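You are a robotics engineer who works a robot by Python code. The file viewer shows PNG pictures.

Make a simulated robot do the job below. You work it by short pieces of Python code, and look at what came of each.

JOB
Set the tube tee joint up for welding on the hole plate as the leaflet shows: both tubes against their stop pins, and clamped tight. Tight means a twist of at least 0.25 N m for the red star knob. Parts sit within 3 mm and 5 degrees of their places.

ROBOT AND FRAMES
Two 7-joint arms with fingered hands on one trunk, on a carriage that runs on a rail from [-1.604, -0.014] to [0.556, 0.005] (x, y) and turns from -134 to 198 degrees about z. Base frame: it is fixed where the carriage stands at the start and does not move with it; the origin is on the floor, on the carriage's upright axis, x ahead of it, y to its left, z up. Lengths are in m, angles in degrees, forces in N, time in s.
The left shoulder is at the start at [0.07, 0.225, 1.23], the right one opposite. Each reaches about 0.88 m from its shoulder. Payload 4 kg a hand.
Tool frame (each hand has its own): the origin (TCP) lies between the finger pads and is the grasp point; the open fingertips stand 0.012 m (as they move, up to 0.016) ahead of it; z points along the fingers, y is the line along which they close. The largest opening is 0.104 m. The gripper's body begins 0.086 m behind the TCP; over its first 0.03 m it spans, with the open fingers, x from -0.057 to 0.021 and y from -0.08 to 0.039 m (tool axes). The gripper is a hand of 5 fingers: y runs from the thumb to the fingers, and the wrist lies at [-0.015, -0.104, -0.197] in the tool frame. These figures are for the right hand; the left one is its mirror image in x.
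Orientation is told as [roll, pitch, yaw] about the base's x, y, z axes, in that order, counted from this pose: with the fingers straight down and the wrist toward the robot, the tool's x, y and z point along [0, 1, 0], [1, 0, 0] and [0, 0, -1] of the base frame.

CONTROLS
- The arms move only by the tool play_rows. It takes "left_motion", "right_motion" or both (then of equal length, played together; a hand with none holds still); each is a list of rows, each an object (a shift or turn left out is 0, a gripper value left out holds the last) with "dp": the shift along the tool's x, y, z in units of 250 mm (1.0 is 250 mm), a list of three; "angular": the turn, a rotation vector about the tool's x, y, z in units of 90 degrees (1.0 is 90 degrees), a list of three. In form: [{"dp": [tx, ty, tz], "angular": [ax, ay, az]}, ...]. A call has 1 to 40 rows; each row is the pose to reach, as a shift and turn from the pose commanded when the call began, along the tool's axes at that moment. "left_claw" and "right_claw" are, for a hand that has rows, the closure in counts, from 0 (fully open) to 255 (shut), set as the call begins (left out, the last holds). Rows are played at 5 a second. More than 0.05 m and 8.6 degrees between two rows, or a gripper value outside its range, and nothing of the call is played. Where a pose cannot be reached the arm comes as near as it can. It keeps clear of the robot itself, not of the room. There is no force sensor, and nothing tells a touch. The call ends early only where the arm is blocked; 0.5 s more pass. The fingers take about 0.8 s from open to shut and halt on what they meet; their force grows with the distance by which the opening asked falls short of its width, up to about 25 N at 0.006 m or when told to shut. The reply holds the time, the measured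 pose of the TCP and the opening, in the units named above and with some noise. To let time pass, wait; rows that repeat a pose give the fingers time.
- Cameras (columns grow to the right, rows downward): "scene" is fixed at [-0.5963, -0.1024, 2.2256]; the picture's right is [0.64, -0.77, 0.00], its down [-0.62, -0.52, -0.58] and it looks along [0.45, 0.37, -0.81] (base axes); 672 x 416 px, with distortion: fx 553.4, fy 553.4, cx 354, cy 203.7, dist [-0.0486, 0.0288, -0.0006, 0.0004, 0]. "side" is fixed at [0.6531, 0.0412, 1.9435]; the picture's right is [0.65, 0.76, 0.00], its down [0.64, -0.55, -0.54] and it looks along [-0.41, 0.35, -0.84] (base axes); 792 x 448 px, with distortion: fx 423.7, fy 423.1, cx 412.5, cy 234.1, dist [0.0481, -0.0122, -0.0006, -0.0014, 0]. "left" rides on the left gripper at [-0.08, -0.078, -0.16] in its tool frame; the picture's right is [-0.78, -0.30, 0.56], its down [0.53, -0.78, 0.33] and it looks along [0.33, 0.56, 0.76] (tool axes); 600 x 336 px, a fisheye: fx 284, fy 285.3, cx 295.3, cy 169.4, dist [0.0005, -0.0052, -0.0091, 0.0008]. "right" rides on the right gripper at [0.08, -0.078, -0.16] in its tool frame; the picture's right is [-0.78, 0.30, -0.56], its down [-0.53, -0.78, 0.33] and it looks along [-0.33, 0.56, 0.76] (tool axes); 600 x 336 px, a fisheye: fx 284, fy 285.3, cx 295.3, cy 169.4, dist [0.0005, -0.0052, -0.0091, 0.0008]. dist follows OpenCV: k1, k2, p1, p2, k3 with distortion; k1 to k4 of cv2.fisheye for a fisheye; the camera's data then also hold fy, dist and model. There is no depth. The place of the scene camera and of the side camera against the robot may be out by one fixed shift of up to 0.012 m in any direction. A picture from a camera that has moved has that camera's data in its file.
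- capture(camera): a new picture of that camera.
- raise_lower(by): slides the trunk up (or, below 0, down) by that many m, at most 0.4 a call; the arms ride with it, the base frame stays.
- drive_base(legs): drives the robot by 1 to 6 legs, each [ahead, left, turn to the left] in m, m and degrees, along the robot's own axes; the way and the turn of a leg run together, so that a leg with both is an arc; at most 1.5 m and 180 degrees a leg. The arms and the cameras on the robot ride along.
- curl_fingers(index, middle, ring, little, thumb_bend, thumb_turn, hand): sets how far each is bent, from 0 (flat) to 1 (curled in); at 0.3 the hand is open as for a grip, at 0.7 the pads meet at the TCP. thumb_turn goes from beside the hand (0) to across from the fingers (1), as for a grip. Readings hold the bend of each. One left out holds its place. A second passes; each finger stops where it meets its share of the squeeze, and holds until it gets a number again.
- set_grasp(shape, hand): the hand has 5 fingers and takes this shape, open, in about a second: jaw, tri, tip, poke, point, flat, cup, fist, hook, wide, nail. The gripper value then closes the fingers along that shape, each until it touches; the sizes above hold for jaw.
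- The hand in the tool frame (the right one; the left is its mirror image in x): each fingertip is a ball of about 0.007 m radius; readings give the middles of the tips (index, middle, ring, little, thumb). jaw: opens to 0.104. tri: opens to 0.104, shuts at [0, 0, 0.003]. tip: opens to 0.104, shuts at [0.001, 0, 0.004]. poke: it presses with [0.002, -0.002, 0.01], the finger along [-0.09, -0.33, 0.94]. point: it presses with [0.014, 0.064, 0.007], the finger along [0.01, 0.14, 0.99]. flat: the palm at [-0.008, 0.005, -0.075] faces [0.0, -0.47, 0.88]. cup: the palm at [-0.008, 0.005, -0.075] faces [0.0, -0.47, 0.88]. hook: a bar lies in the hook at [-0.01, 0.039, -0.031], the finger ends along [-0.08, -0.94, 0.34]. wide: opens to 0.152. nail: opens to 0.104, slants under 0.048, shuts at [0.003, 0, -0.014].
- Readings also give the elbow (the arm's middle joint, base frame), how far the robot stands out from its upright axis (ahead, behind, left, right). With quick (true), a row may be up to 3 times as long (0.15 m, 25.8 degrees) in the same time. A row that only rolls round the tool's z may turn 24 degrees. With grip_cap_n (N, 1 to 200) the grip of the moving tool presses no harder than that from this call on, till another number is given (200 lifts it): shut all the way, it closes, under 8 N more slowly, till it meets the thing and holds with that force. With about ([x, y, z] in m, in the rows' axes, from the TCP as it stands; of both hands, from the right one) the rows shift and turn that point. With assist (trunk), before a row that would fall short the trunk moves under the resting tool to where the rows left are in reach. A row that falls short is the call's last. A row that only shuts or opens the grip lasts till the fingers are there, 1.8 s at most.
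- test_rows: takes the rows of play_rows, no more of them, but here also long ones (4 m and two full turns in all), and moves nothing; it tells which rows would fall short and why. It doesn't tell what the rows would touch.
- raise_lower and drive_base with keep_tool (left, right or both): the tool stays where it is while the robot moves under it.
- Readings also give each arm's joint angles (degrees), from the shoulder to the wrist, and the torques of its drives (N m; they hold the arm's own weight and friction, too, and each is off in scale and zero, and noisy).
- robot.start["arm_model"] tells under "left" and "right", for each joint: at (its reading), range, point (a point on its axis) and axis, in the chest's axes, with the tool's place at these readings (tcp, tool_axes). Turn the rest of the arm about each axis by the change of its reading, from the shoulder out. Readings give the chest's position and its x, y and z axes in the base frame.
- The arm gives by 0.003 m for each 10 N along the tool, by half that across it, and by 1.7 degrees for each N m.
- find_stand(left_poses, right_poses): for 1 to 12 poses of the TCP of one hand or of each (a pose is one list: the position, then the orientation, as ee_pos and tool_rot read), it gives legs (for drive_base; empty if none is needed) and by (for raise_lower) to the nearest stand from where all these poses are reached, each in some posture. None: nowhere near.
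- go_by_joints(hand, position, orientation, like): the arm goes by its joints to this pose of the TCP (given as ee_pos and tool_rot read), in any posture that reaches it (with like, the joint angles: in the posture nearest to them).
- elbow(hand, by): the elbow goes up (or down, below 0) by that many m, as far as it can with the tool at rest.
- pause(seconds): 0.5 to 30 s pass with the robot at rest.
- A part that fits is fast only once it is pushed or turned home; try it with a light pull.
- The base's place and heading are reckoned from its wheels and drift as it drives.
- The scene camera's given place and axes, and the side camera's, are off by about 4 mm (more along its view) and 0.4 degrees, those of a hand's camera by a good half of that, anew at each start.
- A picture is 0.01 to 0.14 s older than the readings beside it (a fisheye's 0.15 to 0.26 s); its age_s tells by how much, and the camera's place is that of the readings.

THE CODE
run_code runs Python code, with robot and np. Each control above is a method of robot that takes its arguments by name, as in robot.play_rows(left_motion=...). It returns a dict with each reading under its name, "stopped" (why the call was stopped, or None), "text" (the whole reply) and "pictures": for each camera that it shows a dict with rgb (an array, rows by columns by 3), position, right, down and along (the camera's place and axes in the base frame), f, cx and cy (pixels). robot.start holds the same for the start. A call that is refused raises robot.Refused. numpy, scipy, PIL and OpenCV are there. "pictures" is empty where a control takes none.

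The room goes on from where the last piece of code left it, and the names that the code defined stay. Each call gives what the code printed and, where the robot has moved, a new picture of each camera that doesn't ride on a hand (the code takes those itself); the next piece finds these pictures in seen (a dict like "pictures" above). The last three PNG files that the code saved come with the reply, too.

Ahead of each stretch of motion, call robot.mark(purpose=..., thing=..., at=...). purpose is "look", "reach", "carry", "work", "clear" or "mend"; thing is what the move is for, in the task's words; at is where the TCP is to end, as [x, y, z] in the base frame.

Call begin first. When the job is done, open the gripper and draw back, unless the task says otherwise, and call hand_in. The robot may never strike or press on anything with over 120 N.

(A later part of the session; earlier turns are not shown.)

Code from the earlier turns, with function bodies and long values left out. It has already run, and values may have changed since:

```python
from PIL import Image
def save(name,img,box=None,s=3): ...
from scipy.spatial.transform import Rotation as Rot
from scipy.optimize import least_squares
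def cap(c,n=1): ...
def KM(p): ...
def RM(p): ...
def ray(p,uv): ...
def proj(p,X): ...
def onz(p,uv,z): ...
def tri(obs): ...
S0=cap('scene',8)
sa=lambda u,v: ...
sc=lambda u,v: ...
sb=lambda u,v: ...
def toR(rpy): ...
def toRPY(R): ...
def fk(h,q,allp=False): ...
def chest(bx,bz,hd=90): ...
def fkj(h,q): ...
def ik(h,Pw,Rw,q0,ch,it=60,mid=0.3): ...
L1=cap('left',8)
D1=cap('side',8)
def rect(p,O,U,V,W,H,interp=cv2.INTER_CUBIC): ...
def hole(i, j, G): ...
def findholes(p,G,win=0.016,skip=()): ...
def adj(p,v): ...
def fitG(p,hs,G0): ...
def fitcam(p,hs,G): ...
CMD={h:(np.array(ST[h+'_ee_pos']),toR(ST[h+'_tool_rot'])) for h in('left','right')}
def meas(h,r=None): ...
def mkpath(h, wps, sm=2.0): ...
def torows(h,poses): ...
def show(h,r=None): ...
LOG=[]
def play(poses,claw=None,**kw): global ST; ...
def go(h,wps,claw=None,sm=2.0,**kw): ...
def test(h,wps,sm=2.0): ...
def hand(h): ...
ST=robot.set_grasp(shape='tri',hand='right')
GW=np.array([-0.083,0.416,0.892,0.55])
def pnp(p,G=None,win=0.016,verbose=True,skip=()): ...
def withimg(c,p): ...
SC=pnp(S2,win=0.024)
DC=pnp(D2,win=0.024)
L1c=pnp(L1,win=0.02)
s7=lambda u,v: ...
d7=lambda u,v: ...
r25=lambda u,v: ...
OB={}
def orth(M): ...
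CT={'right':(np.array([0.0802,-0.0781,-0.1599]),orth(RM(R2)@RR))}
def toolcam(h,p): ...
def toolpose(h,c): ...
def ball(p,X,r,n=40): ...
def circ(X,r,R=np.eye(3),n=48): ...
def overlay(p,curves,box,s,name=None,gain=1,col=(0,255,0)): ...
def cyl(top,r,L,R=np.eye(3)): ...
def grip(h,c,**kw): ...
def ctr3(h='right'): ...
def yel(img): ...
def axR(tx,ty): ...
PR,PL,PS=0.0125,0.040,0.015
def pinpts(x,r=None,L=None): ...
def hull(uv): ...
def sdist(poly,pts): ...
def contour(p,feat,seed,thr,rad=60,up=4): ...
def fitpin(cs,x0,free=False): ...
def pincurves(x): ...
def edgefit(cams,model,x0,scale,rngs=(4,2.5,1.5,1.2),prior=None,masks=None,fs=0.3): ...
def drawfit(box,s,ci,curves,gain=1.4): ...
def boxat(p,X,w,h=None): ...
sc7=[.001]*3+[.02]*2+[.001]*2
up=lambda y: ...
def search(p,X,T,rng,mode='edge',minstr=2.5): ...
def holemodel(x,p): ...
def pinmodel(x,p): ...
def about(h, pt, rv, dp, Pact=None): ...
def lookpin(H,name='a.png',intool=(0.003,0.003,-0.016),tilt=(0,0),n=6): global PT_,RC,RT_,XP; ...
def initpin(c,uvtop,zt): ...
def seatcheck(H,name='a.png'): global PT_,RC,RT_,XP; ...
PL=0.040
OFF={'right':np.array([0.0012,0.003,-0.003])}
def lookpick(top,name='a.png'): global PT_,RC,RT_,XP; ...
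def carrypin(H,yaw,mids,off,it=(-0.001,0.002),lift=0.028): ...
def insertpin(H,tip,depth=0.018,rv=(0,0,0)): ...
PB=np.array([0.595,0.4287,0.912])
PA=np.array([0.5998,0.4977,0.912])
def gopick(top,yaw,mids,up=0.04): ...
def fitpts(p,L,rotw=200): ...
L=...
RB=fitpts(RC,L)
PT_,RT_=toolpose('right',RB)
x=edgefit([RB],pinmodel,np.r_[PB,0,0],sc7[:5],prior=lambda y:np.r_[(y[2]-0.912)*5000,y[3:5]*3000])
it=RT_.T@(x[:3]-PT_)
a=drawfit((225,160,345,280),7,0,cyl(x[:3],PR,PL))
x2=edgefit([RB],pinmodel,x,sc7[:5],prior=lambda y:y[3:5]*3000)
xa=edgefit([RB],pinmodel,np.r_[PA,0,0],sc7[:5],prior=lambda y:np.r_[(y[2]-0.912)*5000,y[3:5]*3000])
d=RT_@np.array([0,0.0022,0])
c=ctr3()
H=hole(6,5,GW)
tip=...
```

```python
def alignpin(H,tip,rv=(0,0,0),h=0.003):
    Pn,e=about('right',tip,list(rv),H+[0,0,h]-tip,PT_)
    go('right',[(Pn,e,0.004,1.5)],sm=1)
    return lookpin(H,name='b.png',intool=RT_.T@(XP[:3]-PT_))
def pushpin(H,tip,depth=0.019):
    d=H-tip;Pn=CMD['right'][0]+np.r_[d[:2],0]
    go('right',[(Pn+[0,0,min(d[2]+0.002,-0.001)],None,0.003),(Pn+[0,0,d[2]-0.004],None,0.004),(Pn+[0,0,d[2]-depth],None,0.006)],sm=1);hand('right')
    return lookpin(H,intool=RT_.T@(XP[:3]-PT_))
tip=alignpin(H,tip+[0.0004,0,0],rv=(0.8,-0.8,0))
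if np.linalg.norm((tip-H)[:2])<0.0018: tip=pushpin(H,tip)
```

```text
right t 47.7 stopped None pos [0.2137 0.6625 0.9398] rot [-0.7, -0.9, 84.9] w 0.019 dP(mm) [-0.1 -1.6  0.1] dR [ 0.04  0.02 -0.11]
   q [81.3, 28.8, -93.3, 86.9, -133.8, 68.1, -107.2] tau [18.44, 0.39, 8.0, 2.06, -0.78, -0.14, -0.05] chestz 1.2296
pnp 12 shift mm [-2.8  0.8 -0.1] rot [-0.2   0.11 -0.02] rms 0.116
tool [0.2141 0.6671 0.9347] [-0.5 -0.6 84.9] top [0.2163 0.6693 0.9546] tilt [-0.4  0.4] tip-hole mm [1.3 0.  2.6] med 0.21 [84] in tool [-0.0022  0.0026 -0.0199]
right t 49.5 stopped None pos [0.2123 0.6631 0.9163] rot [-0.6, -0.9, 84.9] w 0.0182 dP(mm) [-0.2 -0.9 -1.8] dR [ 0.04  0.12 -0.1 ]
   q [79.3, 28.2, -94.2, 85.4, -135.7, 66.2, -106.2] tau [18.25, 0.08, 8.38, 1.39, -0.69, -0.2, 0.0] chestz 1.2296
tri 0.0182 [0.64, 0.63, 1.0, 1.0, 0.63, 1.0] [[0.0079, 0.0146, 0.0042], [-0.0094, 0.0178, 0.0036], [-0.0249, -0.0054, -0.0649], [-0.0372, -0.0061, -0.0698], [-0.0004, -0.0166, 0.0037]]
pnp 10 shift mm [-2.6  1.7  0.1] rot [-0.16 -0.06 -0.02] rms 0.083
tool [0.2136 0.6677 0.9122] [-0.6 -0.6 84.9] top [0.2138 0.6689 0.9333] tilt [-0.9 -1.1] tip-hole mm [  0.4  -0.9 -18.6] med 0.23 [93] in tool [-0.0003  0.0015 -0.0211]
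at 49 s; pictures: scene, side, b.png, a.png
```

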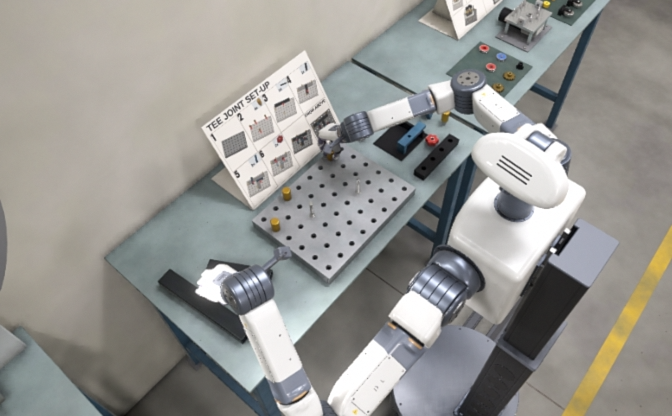

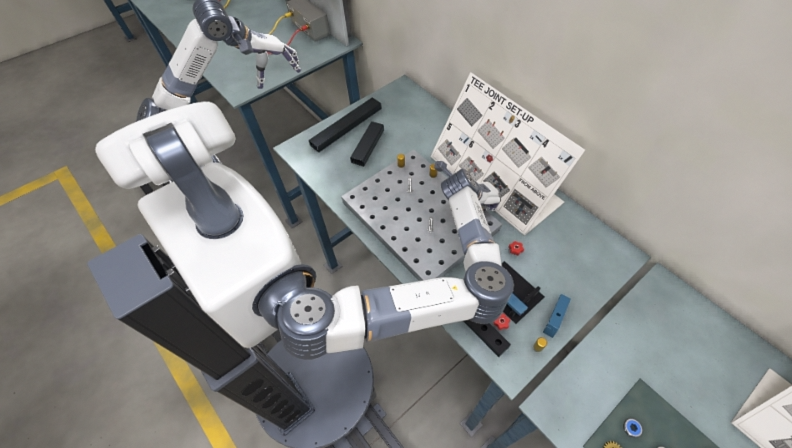

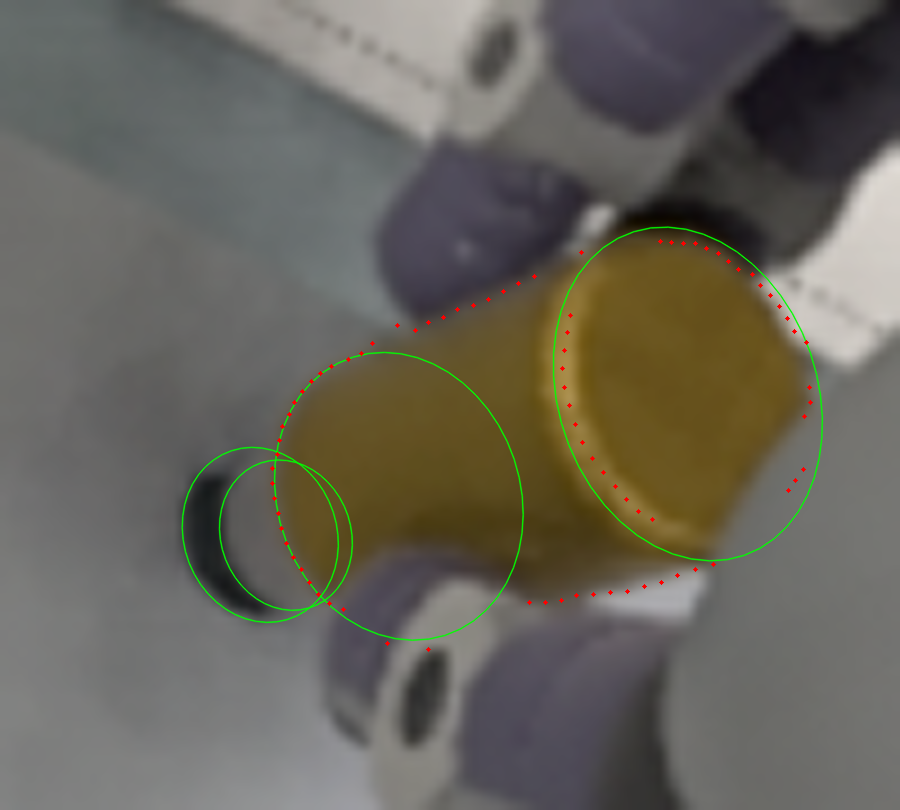

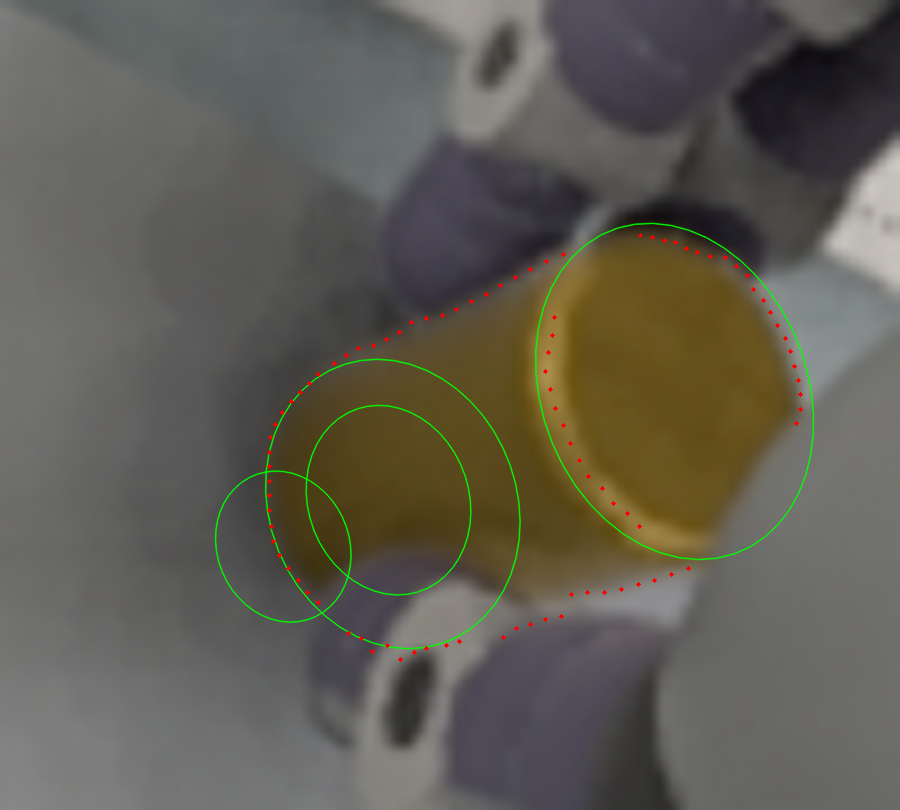

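```python
robot.mark(purpose="clear",thing="third stop pin",at=CMD['right'][0].tolist())
grip('right',140)
seatcheck(H,'b.png')
PA=np.array([0.6001,0.4982,0.912]);OFF['right']=np.array([-0.001,0.0006,-0.004])
if abs(XP[2]-0.932)<0.0025:
    robot.mark(purpose="reach",thing="fourth stop pin",at=[0.600,0.498,0.895])
    if gopick(PA,48,[([0.26,0.65,1.0],[0,0,80]),([0.50,0.54,1.01],[0,0,55])]):
        p=cap('right',6);RC=dict(p);RC['position']=p['position']+np.array([-0.0045,0.0035,-0.0008])
        PT_,RT_=toolpose('right',RC)
        x=edgefit([RC],pinmodel,np.r_[PA,0,0],sc7[:5],rngs=(5,4,2.5,1.5,1.2),prior=lambda y:np.r_[(y[2]-0.912)*300,y[3:5]*3000]);it=RT_.T@(x[:3]-PT_);print(x,it,edgefit.med,edgefit.n)
        Image.fromarray(drawfit((225,160,345,280),7,0,cyl(x[:3],PR,PL))).save('a.png');RA=RC;save('c.png',RC['rgb'],None,2)
```

```text
right t 51.0 stopped None pos [0.2131 0.6634 0.9184] rot [-0.7, -0.9, 84.9] w 0.0471 dP(mm) [ 0.6 -0.6  0.3] dR [ 0.04  0.02 -0.11]
   q [79.4, 28.2, -94.1, 85.5, -135.7, 66.2, -106.3] tau [17.1, 0.37, 7.75, 1.7, -0.51, -0.07, -0.1] chestz 1.2296
tri 0.0471 [0.52, 0.52, 0.96, 0.96, 0.52, 1.0] [[0.0089, 0.0294, 0.0038], [-0.0081, 0.0311, 0.0038], [-0.0247, -0.0056, -0.0567], [-0.0363, -0.0072, -0.062], [-0.0006, -0.0316, 0.0029]]
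pnp 10 shift mm [-3.2  0.7  0. ] rot [-0.25 -0.02  0.09] rms 0.08
top-plate mm [ 0.   0.2 38.9] tilt [-0.1 -0.4] 0.23 [105]
18 rows: every row is in reach
right fingertips at the last pose, as now bent (base frame): [[0.614, 0.523, 0.892], [0.627, 0.512, 0.892], [0.615, 0.473, 0.953], [0.622, 0.465, 0.958], [0.58, 0.472, 0.893]]
right t 55.2 stopped None pos [0.6019 0.4938 0.8949] rot [0.2, 0.2, 47.8] w 0.0471 dP(mm) [ 1.2 -2.6 -1.1] dR [-0.01  0.28 -0.2 ]
   q [71.4, 81.6, -93.7, 107.0, -139.1, 61.2, -94.1] tau [9.0, 4.18, 7.68, 1.34, -0.46, -0.1, -0.18] chestz 1.2296
tri 0.0471 [0.52, 0.52, 0.95, 0.96, 0.52, 1.0] [[0.0089, 0.0294, 0.0038], [-0.0095, 0.0316, 0.0034], [-0.0248, -0.0071, -0.0557], [-0.0363, -0.0072, -0.062], [-0.0006, -0.0316, 0.0029]]
[ 0.5997  0.4983  0.9121 -0.     -0.    ] [ 0.0011 -0.001  -0.0233] 0.16369865439520334 [98]
at 55 s; pictures: scene, side, b.png, a.png, c.png
```

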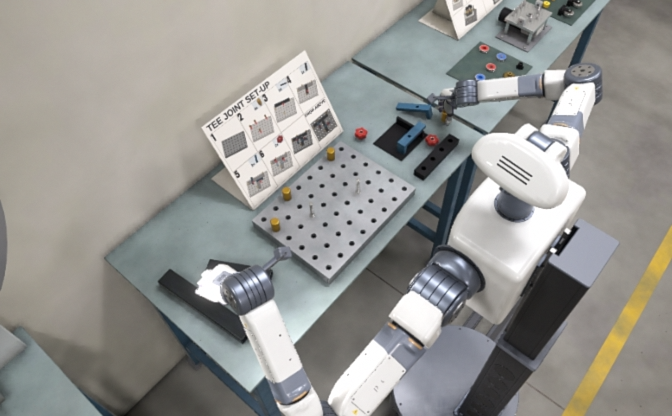

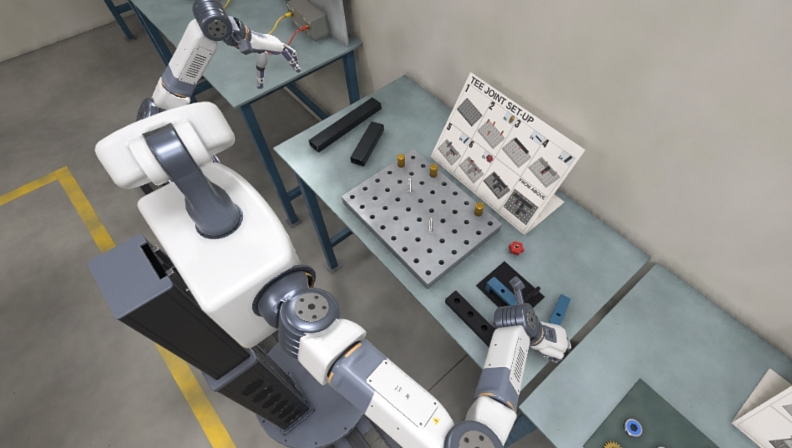

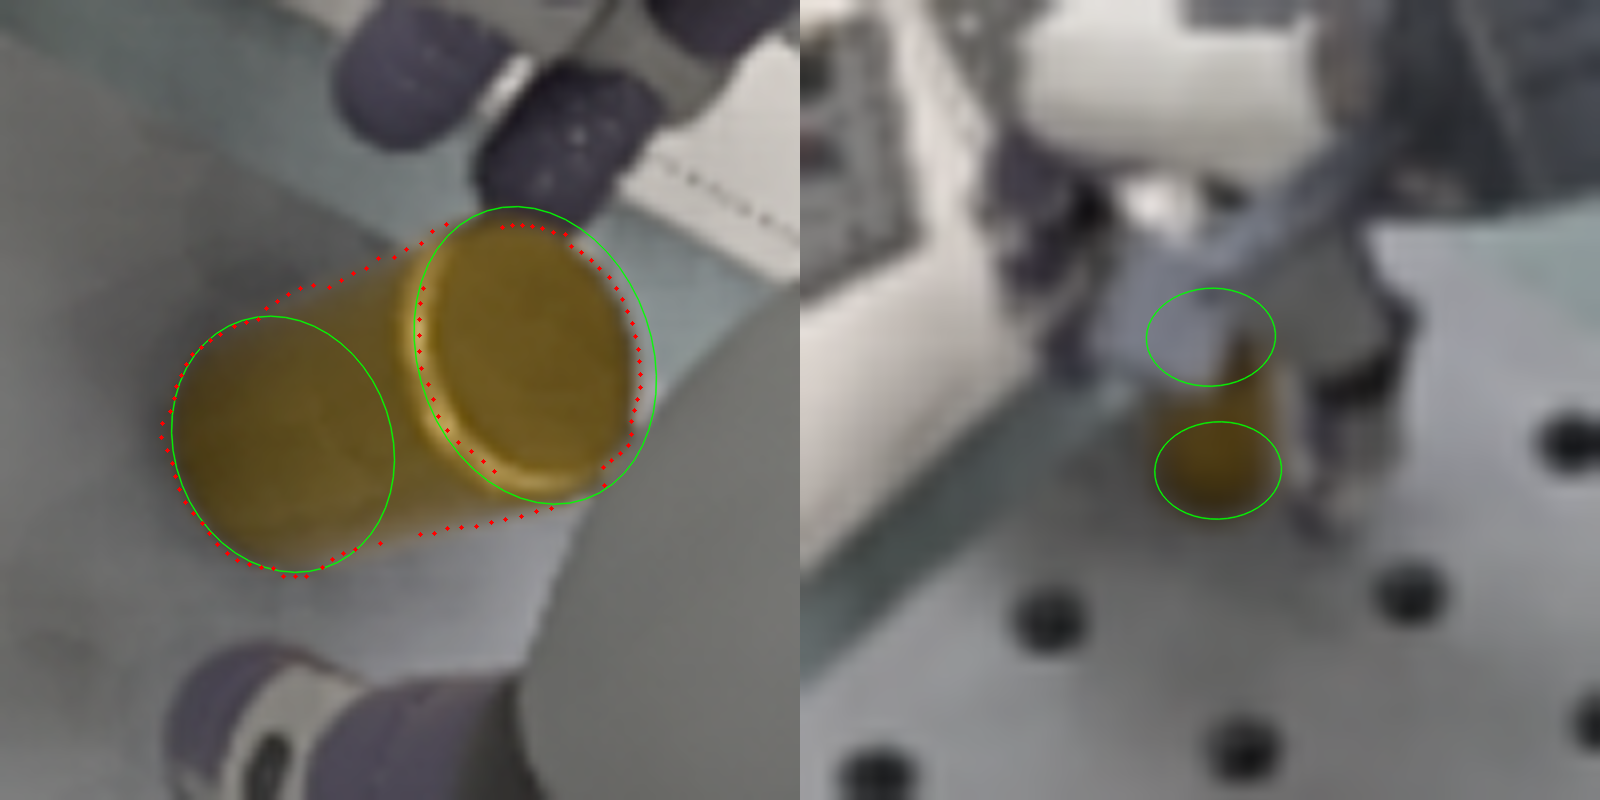

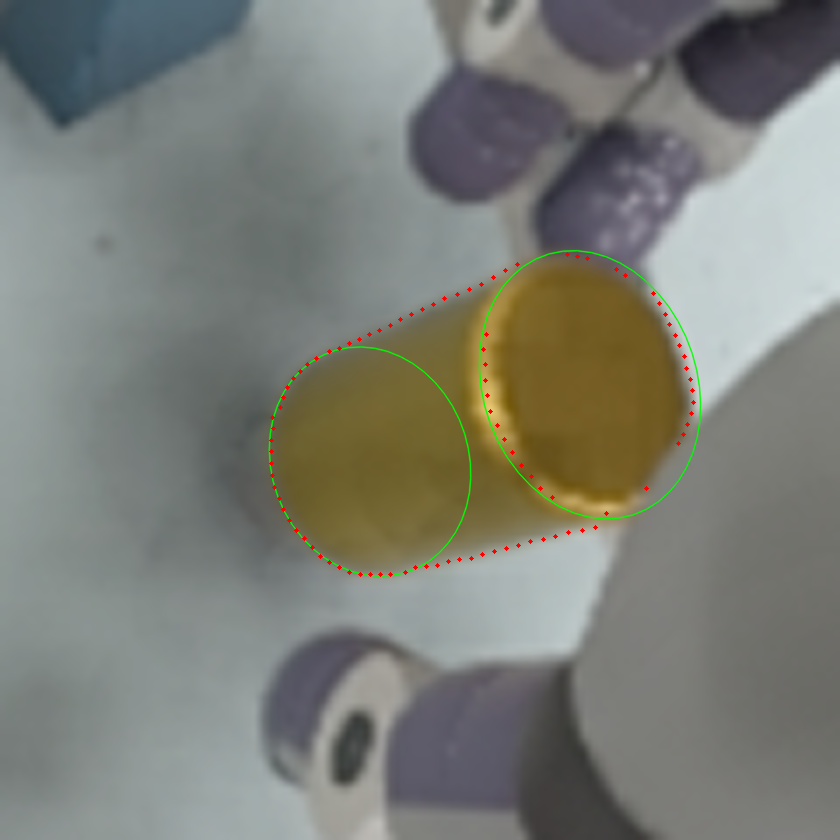

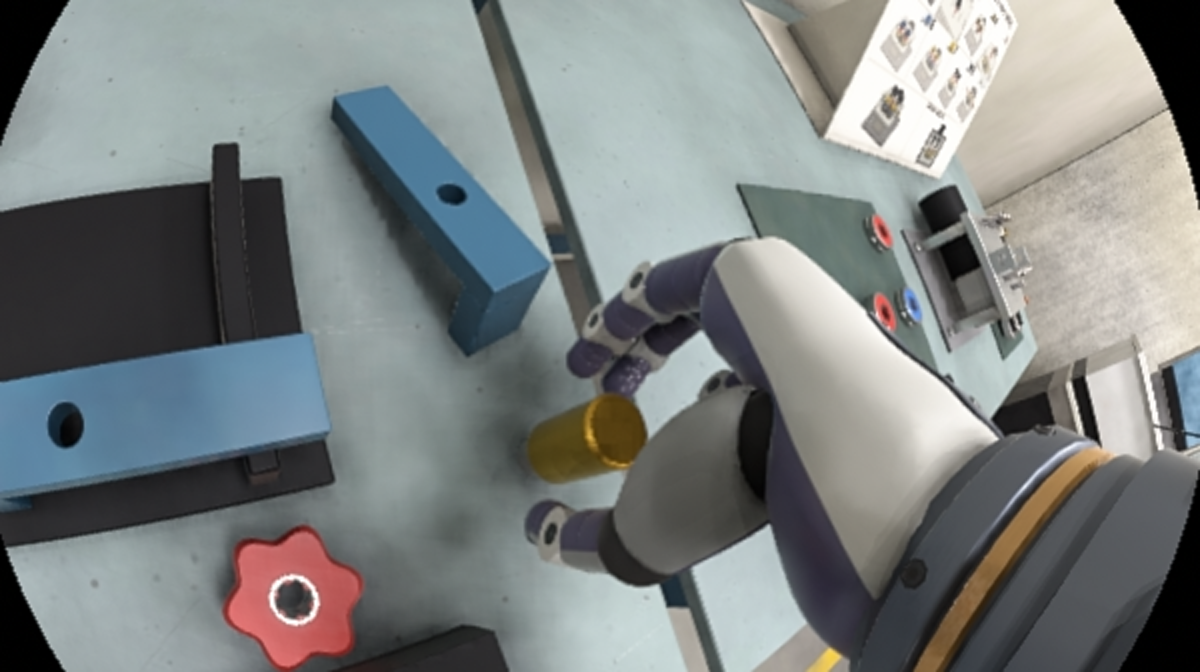

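```python
d=RT_@np.array([0.0013,-0.002,0])
play({'right':[(CMD['right'][0]+d,CMD['right'][1])]*3},{'right':213});hand('right');c=ctr3();print(c)
H=hole(3,1,GW)
if 0.017<ST['right_width']<0.026 and abs(c[0])<0.004:
    robot.mark(purpose="carry",thing="fourth stop pin",at=[H[0],H[1],0.916])
    if carrypin(H,92,[([0.48,0.49,1.02],[0,0,58]),([0.12,0.465,1.025],[0,0,90])],[0.0008,0.003,-0.003],it=(-0.0015,0.002),lift=0.012):
        tip=lookpin(H,intool=(-0.001,0.002,-0.022))
```

```text
right t 56.2 stopped None pos [0.5995 0.4944 0.8942] rot [0.2, 0.2, 47.8] w 0.0224 dP(mm) [ 1.1 -1.4 -1.8] dR [-0.01  0.28 -0.2 ]
   q [71.4, 81.4, -93.7, 107.2, -139.2, 61.4, -93.9] tau [8.95, 4.45, 8.09, 1.38, -0.55, 0.0, -0.14] chestz 1.2296
tri 0.0224 [0.64, 0.63, 0.98, 0.99, 0.62, 1.0] [[0.0087, 0.0177, 0.0021], [-0.0086, 0.0168, 0.0036], [-0.0246, -0.0063, -0.0587], [-0.0356, -0.0076, -0.0651], [0.0003, -0.0152, 0.0022]]
[0.0008 0.0022 0.0174]
21 rows: every row is in reach
right fingertips at the last pose, as now bent (base frame): [[0.055, 0.478, 0.94], [0.073, 0.479, 0.94], [0.09, 0.455, 1.002], [0.101, 0.455, 1.008], [0.064, 0.446, 0.942]]
right t 61.0 stopped None pos [0.0648 0.4613 0.9433] rot [0.3, 0.3, 92.0] w 0.0187 dP(mm) [ 0.5 -1.1  0.3] dR [-0.31  0.29 -0.  ]
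   q [81.3, 15.2, -98.1, 115.0, -138.3, 90.2, -79.7] tau [15.13, -1.08, 7.92, 2.51, -0.73, 0.37, -0.01] chestz 1.2294
tri 0.0187 [0.63, 0.63, 1.0, 1.0, 0.63, 1.0] [[0.0081, 0.0165, 0.004], [-0.0094, 0.0161, 0.0049], [-0.0245, -0.0052, -0.0655], [-0.0364, -0.0051, -0.071], [0.0001, -0.0164, 0.0027]]
[-0.0003  0.0011  0.0175]
pnp 21 shift mm [-1.3  0.9 -0.7] rot [-0.17  0.1   0.13] rms 0.126
tool [0.0645 0.4659 0.9374] [ 0.4  0.5 92. ] top [0.065  0.4684 0.9596] tilt [-2.4 -0.1] tip-hole mm [-1.4 -1.5  7.7] med 0.18 [88] in tool [-0.0004  0.0024 -0.0222]
at 61 s; pictures: scene, side, a.png
```

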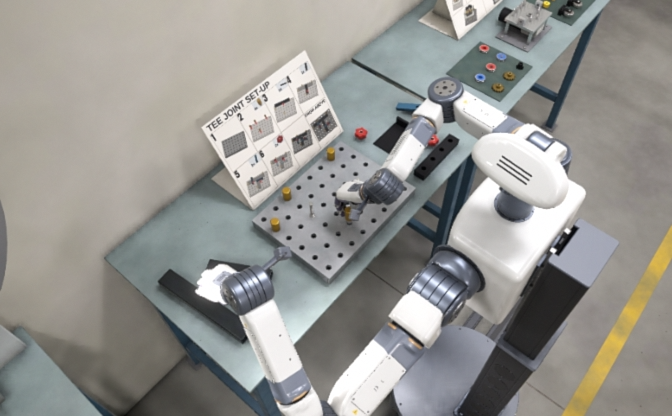

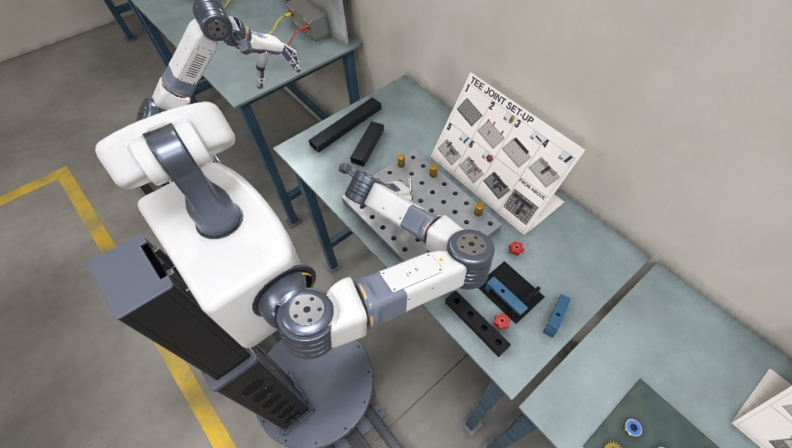

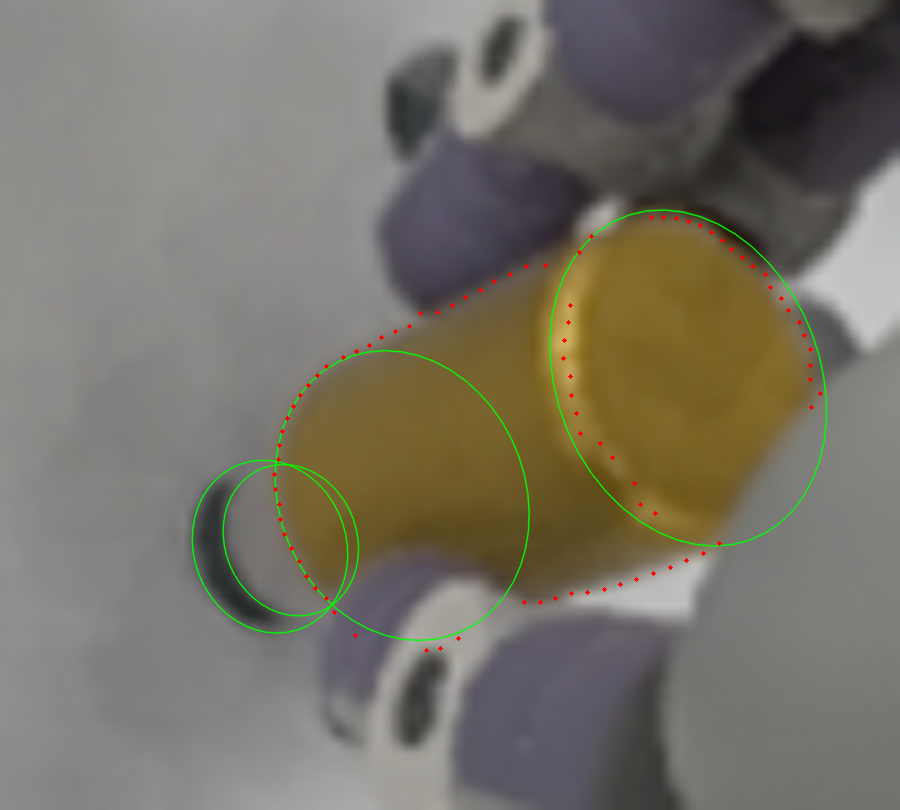

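```python
insertpin(H,tip+[0.0002,0.0002,0],rv=(1.3,0,0))
tip=lookpin(H,intool=(-0.0004,0.0024,-0.022))
if tip[2]<H[2]-0.012:
    robot.mark(purpose="clear",thing="fourth stop pin",at=CMD['right'][0].tolist())
    grip('right',140);seatcheck(H,'b.png')
save('c.png',L1['rgb'],(290,85,470,250),8)
```

```text
right t 63.7 stopped None pos [0.0668 0.4617 0.9174] rot [0.1, -1.1, 91.9] w 0.019 dP(mm) [ 1.3 -1.1  0.1] dR [-0.2   0.14 -0.1 ]
   q [79.2, 15.1, -101.3, 114.6, -143.1, 89.1, -77.8] tau [13.96, -1.31, 7.32, 3.16, -0.38, 0.16, -0.11] chestz 1.2294
tri 0.019 [0.63, 0.63, 1.0, 1.0, 0.63, 1.0] [[0.0092, 0.0162, 0.0039], [-0.0094, 0.0161, 0.0049], [-0.0245, -0.0052, -0.0655], [-0.0364, -0.0051, -0.071], [0.0001, -0.0164, 0.0027]]
pnp 20 shift mm [-2.6  0.7  0.2] rot [-0.1   0.07  0.05] rms 0.105
tool [0.0671 0.4657 0.9114] [ 0.1 -1.  91.9] top [0.0674 0.4669 0.9333] tilt [ 0.9 -0.7] tip-hole mm [  1.6   0.4 -18.7] med 0.15 [84] in tool [-0.0002  0.0016 -0.0219]
right t 65.3 stopped None pos [0.0659 0.4608 0.9176] rot [0.1, -1.0, 92.0] w 0.047 dP(mm) [ 0.4 -2.   0.3] dR [-0.3   0.13  0.  ]
   q [79.2, 15.0, -101.3, 114.5, -143.1, 89.1, -77.8] tau [14.37, -0.05, 7.31, 2.48, -0.65, 0.27, -0.09] chestz 1.2294
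tri 0.047 [0.52, 0.52, 0.96, 0.96, 0.52, 1.0] [[0.0097, 0.031, 0.0032], [-0.0098, 0.0307, 0.005], [-0.025, -0.0066, -0.0576], [-0.0374, -0.008, -0.0619], [-0.0004, -0.0308, 0.0034]]
pnp 19 shift mm [-2.5  0.2 -0.5] rot [-0.11 -0.01  0.05] rms 0.105
top-plate mm [-0.1 -0.1 39.1] tilt [ 0.1 -0.1] 0.19 [108]
at 65 s; pictures: scene, side, a.png, b.png, c.png
```

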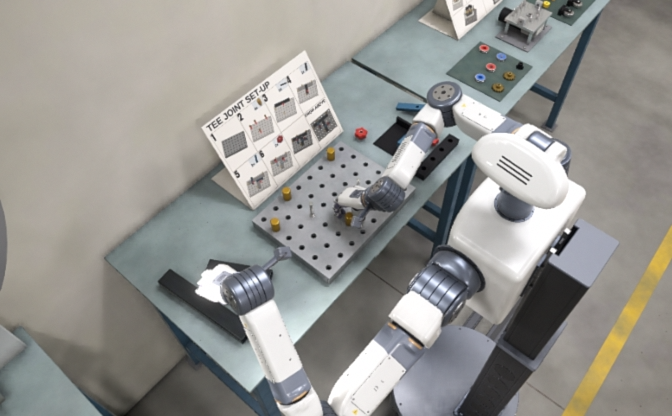

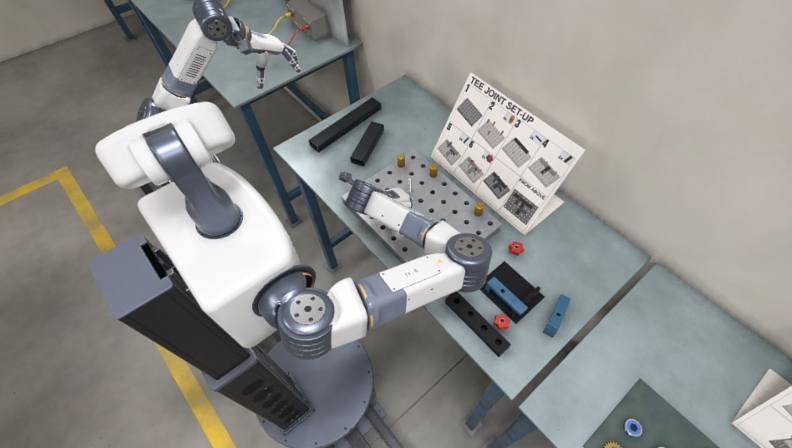

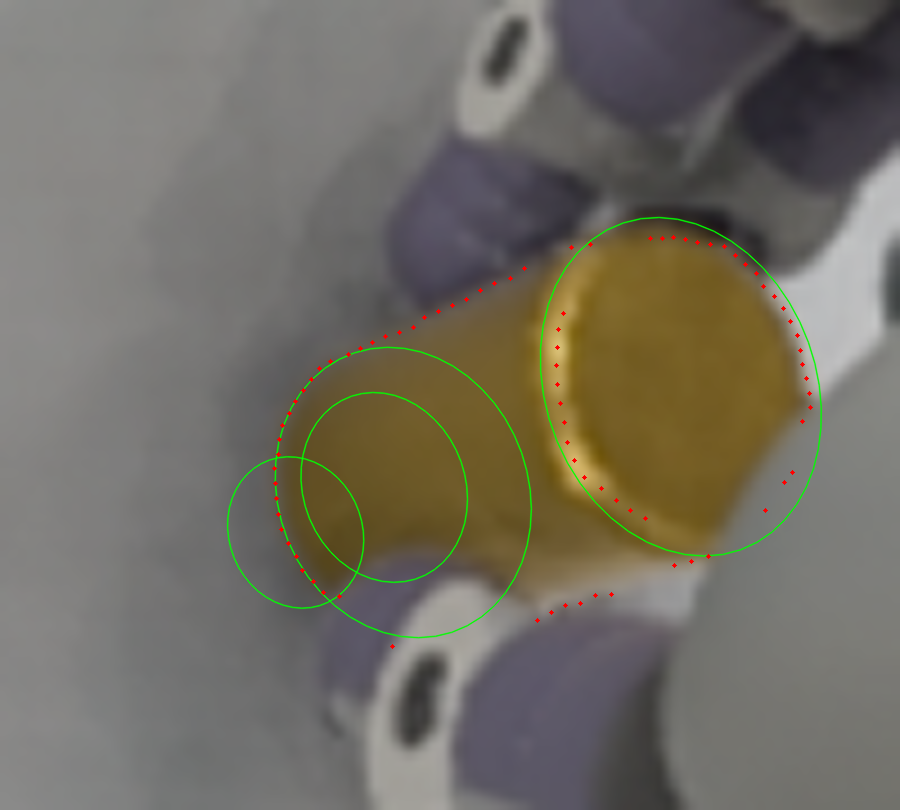

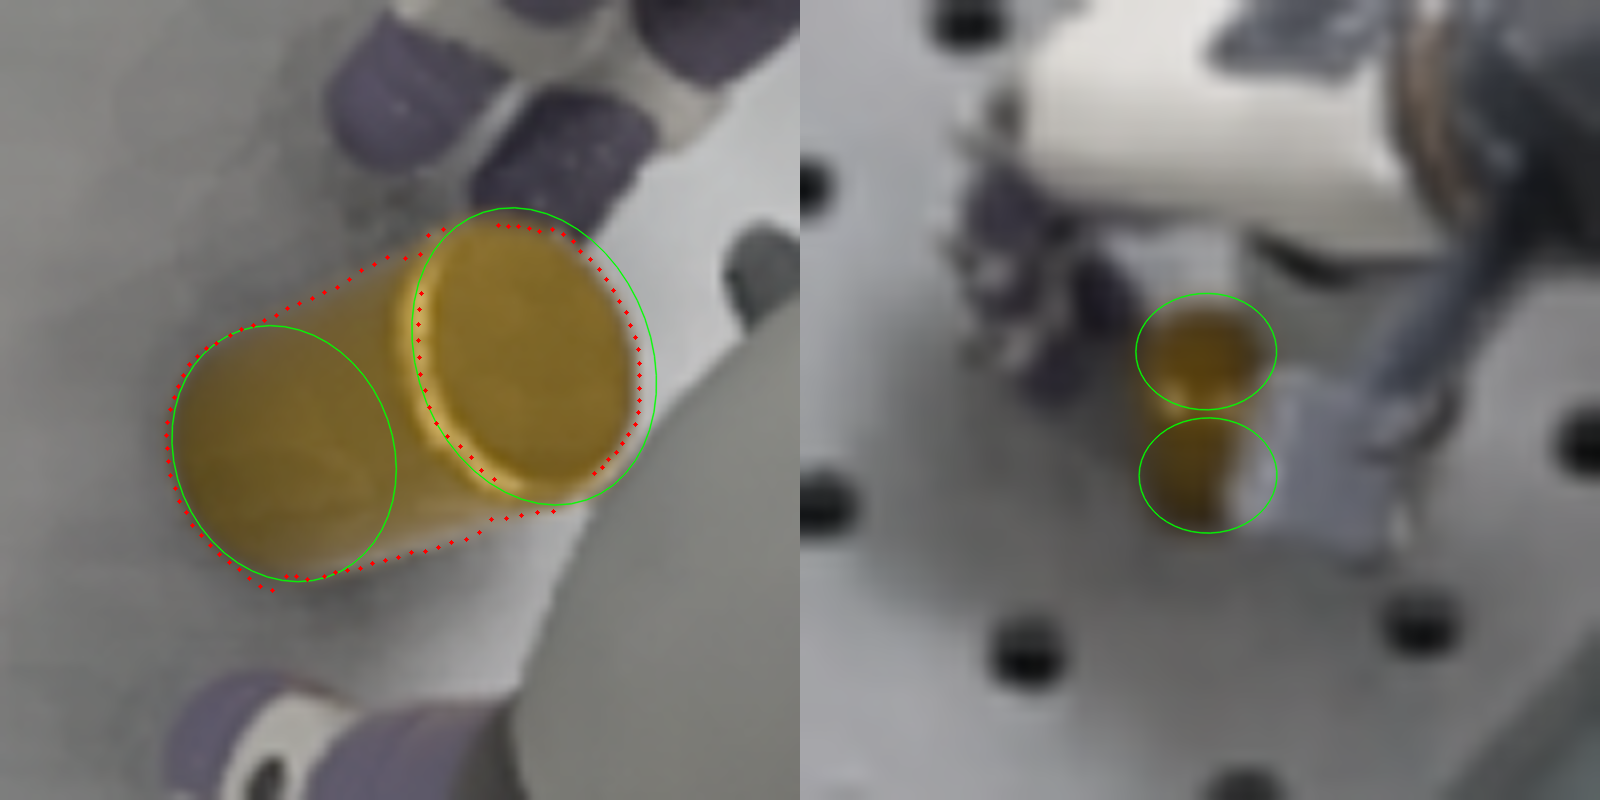

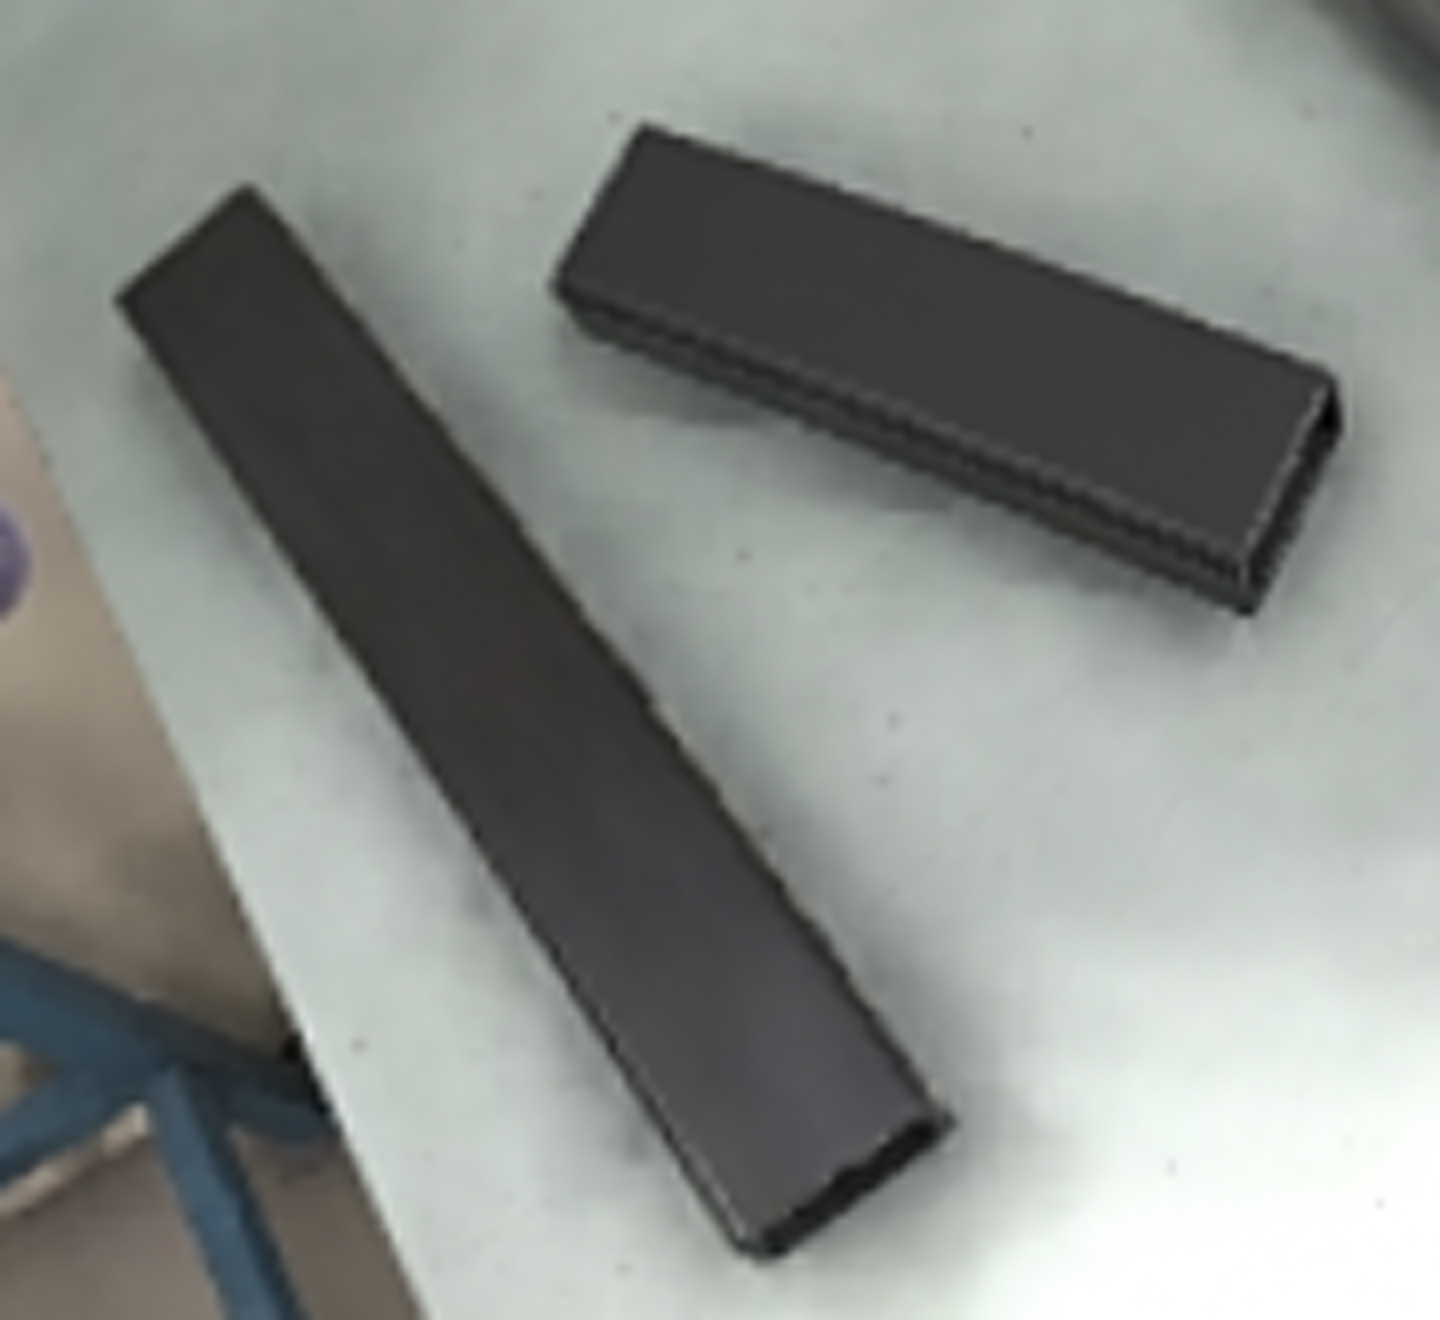

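```python
def Rz(d): return Rot.from_euler('z',d,degrees=True).as_matrix()
def boxedges(lo,hi):
    E=[]
    for ax in range(3):
        o=[a for a in range(3) if a!=ax]
        for s0 in (0,1):
            for s1 in (0,1):
                a=np.zeros(3);b=np.zeros(3);a[ax]=lo[ax];b[ax]=hi[ax]
                a[o[0]]=b[o[0]]=(lo,hi)[s0][o[0]];a[o[1]]=b[o[1]]=(lo,hi)[s1][o[1]]
                n0=np.zeros(3);n0[o[0]]=2*s0-1;n1=np.zeros(3);n1[o[1]]=2*s1-1
                E.append((a,b,n0,n1))
    return E
def poseR(y): return Rz(np.degrees(y[3]))@Rot.from_rotvec([y[4],y[5],0]).as_matrix()
def tubemodel_for(dims=None,inner=False):
    # x: cx,cy,ztop,yaw,roll,pitch,(L,W,H)
    def model(x,p):
        def geo(y):
            L,W_,H_=dims if dims is not None else y[6:9]
            return boxedges((-L/2,-W_/2,-H_),(L/2,W_/2,0))
        c=poseR(x).T@(p['position']-x[:3]);sel=[]
        for k,(a,b,n0,n1) in enumerate(geo(x)):
            m=(a+b)/2;v0=(c-m)@n0>0;v1=(c-m)@n1>0
            if v0!=v1 or (inner and v0 and v1):
                npx=np.linalg.norm(proj(p,poseR(x)@a+x[:3])-proj(p,poseR(x)@b+x[:3]));sel.append((k,int(np.clip(npx/3,2,40))))
        def fn(y):
            E=geo(y);X=[];T=[]
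            for k,n in sel:
                a,b=E[k][:2];t=np.linspace(0.1,0.9,n) if n<15 else np.linspace(0.02,0.98,n)
                X.append(a+t[:,None]*(b-a));T.append(np.tile((b-a)/np.linalg.norm(b-a),(n,1)))
            R=poseR(y);X=np.vstack(X);return X@R.T+y[:3],np.vstack(T)@R.T,['edge']*len(X)
        return fn
    return model
def boxcurves(x,dims):
    L,W_,H_=dims;R=poseR(x);t=np.linspace(0,1,12)[:,None]
    return [(a+t*(b-a))@R.T+x[:3] for a,b,_,_ in boxedges((-L/2,-W_/2,-H_),(L/2,W_/2,0))]
S0c=withimg(SC,S0);D1c=withimg(DC,D1)
l8=lambda u,v:(290+(u+.5)/8-.5,85+(v+.5)/8-.5)
sc9=[.001]*3+[.01]*3+[.001]*3
TB={}
ims=[]
for n,pts,L_ in (('long',[(247,183),(113,300),(752,1245),(937,1112)],0.3),('short',[(642,122),(549,288),(1240,555),(1332,372)],0.18)):
    X=onz(L1c,[l8(*q) for q in pts],0.882);c=X.mean(0);d=(X[0]+X[1]-X[2]-X[3])/2
    print(n,c,np.linalg.norm(d),np.linalg.norm(X[0]-X[1]))
    x=edgefit([L1c,S0c,D1c],tubemodel_for(),np.r_[c,np.arctan2(d[1],d[0]),0,0,L_,0.045,0.03],sc9,prior=lambda y:np.r_[y[4:6]*3000])
    print(x,np.degrees(x[3]),'bottom',x[2]-x[8],edgefit.med,edgefit.n);TB[n]=x
    ims.append(drawfit((290,85,470,250),5,0,boxcurves(x,x[6:9]),gain=1.8))
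Image.fromarray(np.hstack(ims)).save('a.png')
```

```text
long [-0.3733  0.6021  0.882 ] 0.3031774083617515 0.04768513122813479
[-0.3744  0.602   0.884   1.6752  0.     -0.      0.3025  0.0485  0.0269] 95.98138836071689 bottom 0.8570815125218996 0.07219757295529701 [100, 77, 60]
short [-0.2493  0.6034  0.882 ] 0.17983726589001964 0.04848093413460426
[-0.2501  0.6017  0.8851  2.0861 -0.     -0.      0.1812  0.0476  0.0287] 119.52239274513728 bottom 0.8563540311514136 0.07606614785478699 [79, 56, 38]
at 65 s; pictures: a.png
```

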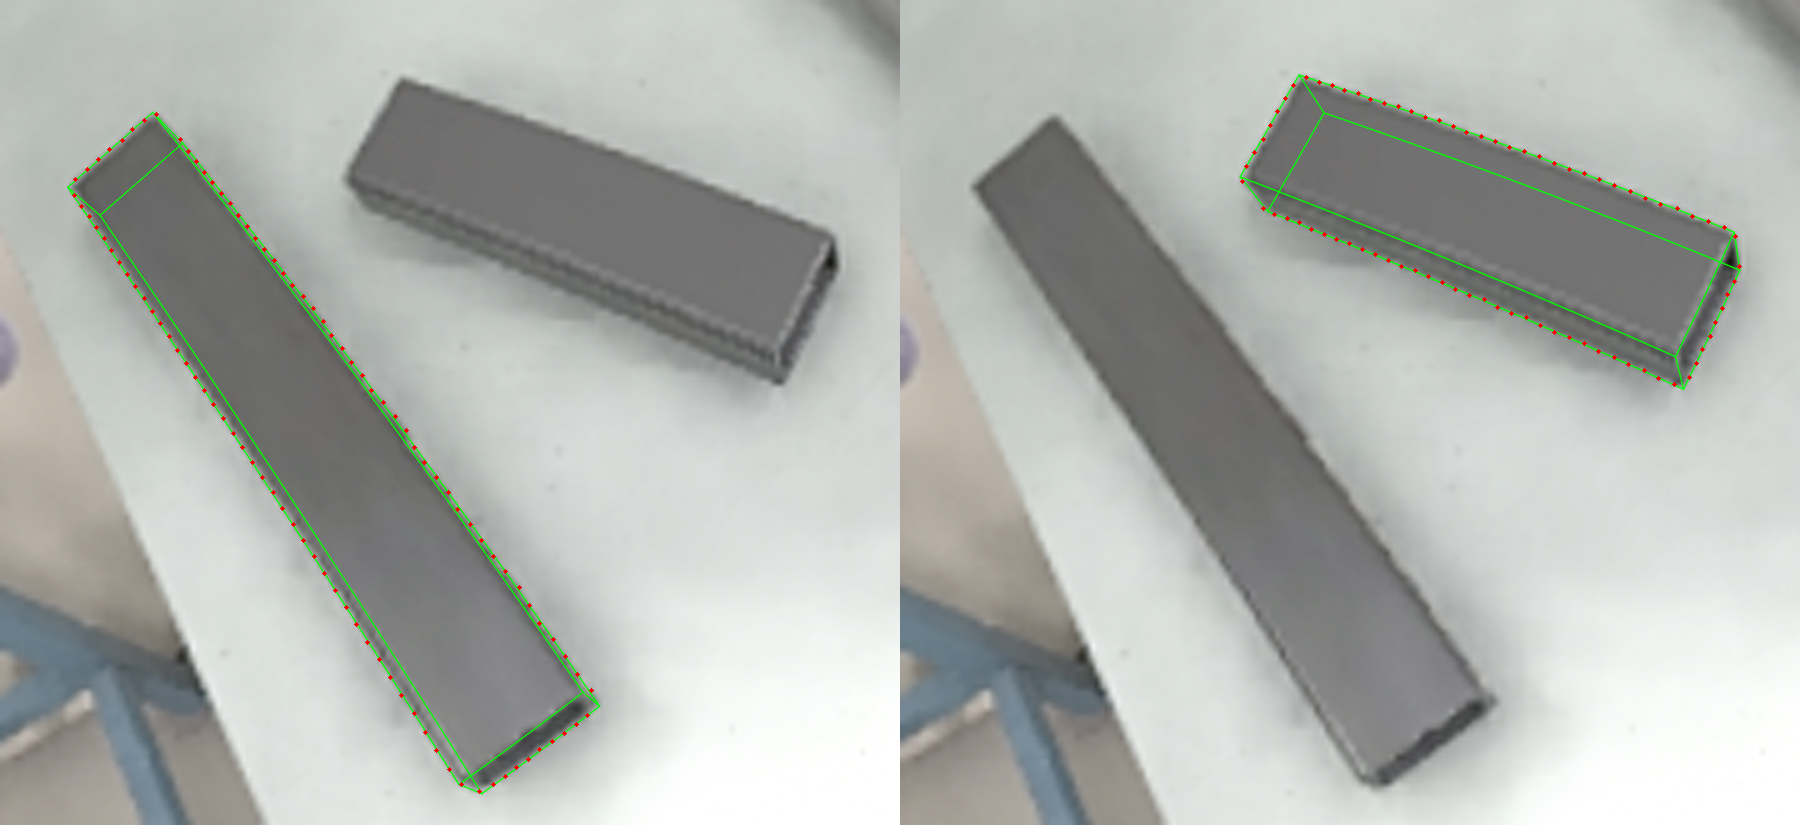

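```python
def PLW(u,v,z=0): return hole(u/0.05,v/0.05,GW)+[0,0,z]
pl,Rl=np.array(LOG[0]['left_ee_pos']),toR(LOG[0]['left_tool_rot'])
print(meas('left'),CMD['left'][0])
Mx=np.diag([-1,1,1.]);A=CT['right'][1]@Mx;A[0]*=-1
CT['left']=(np.array([-0.0802,-0.0781,-0.1599]),A);print(A,RM(L1)@CMD['left'][1])
tc=toolcam('left',L1);ft=ST['left_fingertips']
overlay(tc,[ball(tc,ft[i],0.0065) for i in range(5)],(225,120,360,330),6,'a.png')
P_,R_=toolpose('left',L1c);print(P_,toRPY(R_))
gl=np.r_[TB['long'][:2],0.878];tl=PLW(0.1625,0.215,0.022);gs=np.r_[TB['short'][:2],0.878];ts=PLW(0.185,0.1025,0.022)
ch=chest(0.099,1.23,89.4)
def simpath(h,poses,q):
    out=[]
    for p,R in poses:
        q,e,m,pts=ik(h,p,R,q,ch,it=14,mid=0.2);out.append((e,m))
    out=np.array(out);return q,out[:,0].max().round(4),out[:,1].min().round()
for y0 in (6,186):
    W=[(gl+[0,0,0.1],[0,0,y0]),(gl,None),(gl+[0,0,0.15],None),(tl+[0,0,0.11],[0,0,90.5]),(tl,None)]
    print(y0,simpath('left',mkpath('left',W),ST['left_joint angles']))
    ps=mkpath('left',W);print(len(ps),robot.test_rows(left_motion=torows('left',ps[1::2]))['text'])
    W+=[(tl+[0,0,0.1],None),(gs+[0,0,0.13],[0,0,29.5]),(gs,None),(gs+[0,0,0.14],None),(ts+[0,0,0.11],[0,0,0.5]),(ts,None)]
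    ps=mkpath('left',W);print(len(ps),robot.test_rows(left_motion=torows('left',ps[::-1][::3][::-1]))['text'])
```

```text
(array([-0.3714,  0.4126,  1.165 ]), array([[-0.9999,  0.0105, -0.0018],
       [ 0.0105,  0.9999, -0.0017],
       [ 0.0017, -0.0017, -1.    ]])) [-0.3737  0.4108  1.1654]
[[-0.7752 -0.2965  0.5578]
 [ 0.5362 -0.7757  0.3329]
 [ 0.334   0.5571  0.7603]] [[-0.7739 -0.2957  0.56  ]
 [ 0.5374 -0.7746  0.3335]
 [ 0.335   0.5591  0.7583]]
[-0.369   0.4196  1.1577] [-0.4513  0.1271 88.9315]
6 (array([-65.    , 146.    ,  51.8934,  96.5204,  54.7836, -51.9019, 102.8781]), np.float64(0.239), np.float64(1.0))
33 every row is in reach
left fingertips at the last pose, as now bent (base frame): [[0.085, 0.69, 0.922], [0.068, 0.691, 0.921], [0.051, 0.692, 0.925], [0.036, 0.689, 0.944], [0.079, 0.573, 0.922]]
60 every row is in reach
left fingertips at the last pose, as now bent (base frame): [[0.16, 0.514, 0.91], [0.161, 0.531, 0.909], [0.162, 0.548, 0.913], [0.159, 0.563, 0.932], [0.043, 0.52, 0.911]]
186 (array([-65.    , 146.    ,  51.8934,  96.5204,  54.7836, -51.902 , 102.8781]), np.float64(0.239), np.float64(1.0))
36 every row is in reach
left fingertips at the last pose, as now bent (base frame): [[0.085, 0.69, 0.91], [0.068, 0.691, 0.909], [0.051, 0.692, 0.913], [0.036, 0.689, 0.932], [0.079, 0.573, 0.911]]
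64 every row is in reach
left fingertips at the last pose, as now bent (base frame): [[0.16, 0.514, 0.91], [0.161, 0.531, 0.909], [0.162, 0.548, 0.913], [0.159, 0.563, 0.932], [0.043, 0.52, 0.911]]
at 65 s; pictures: scene, side, a.png
```

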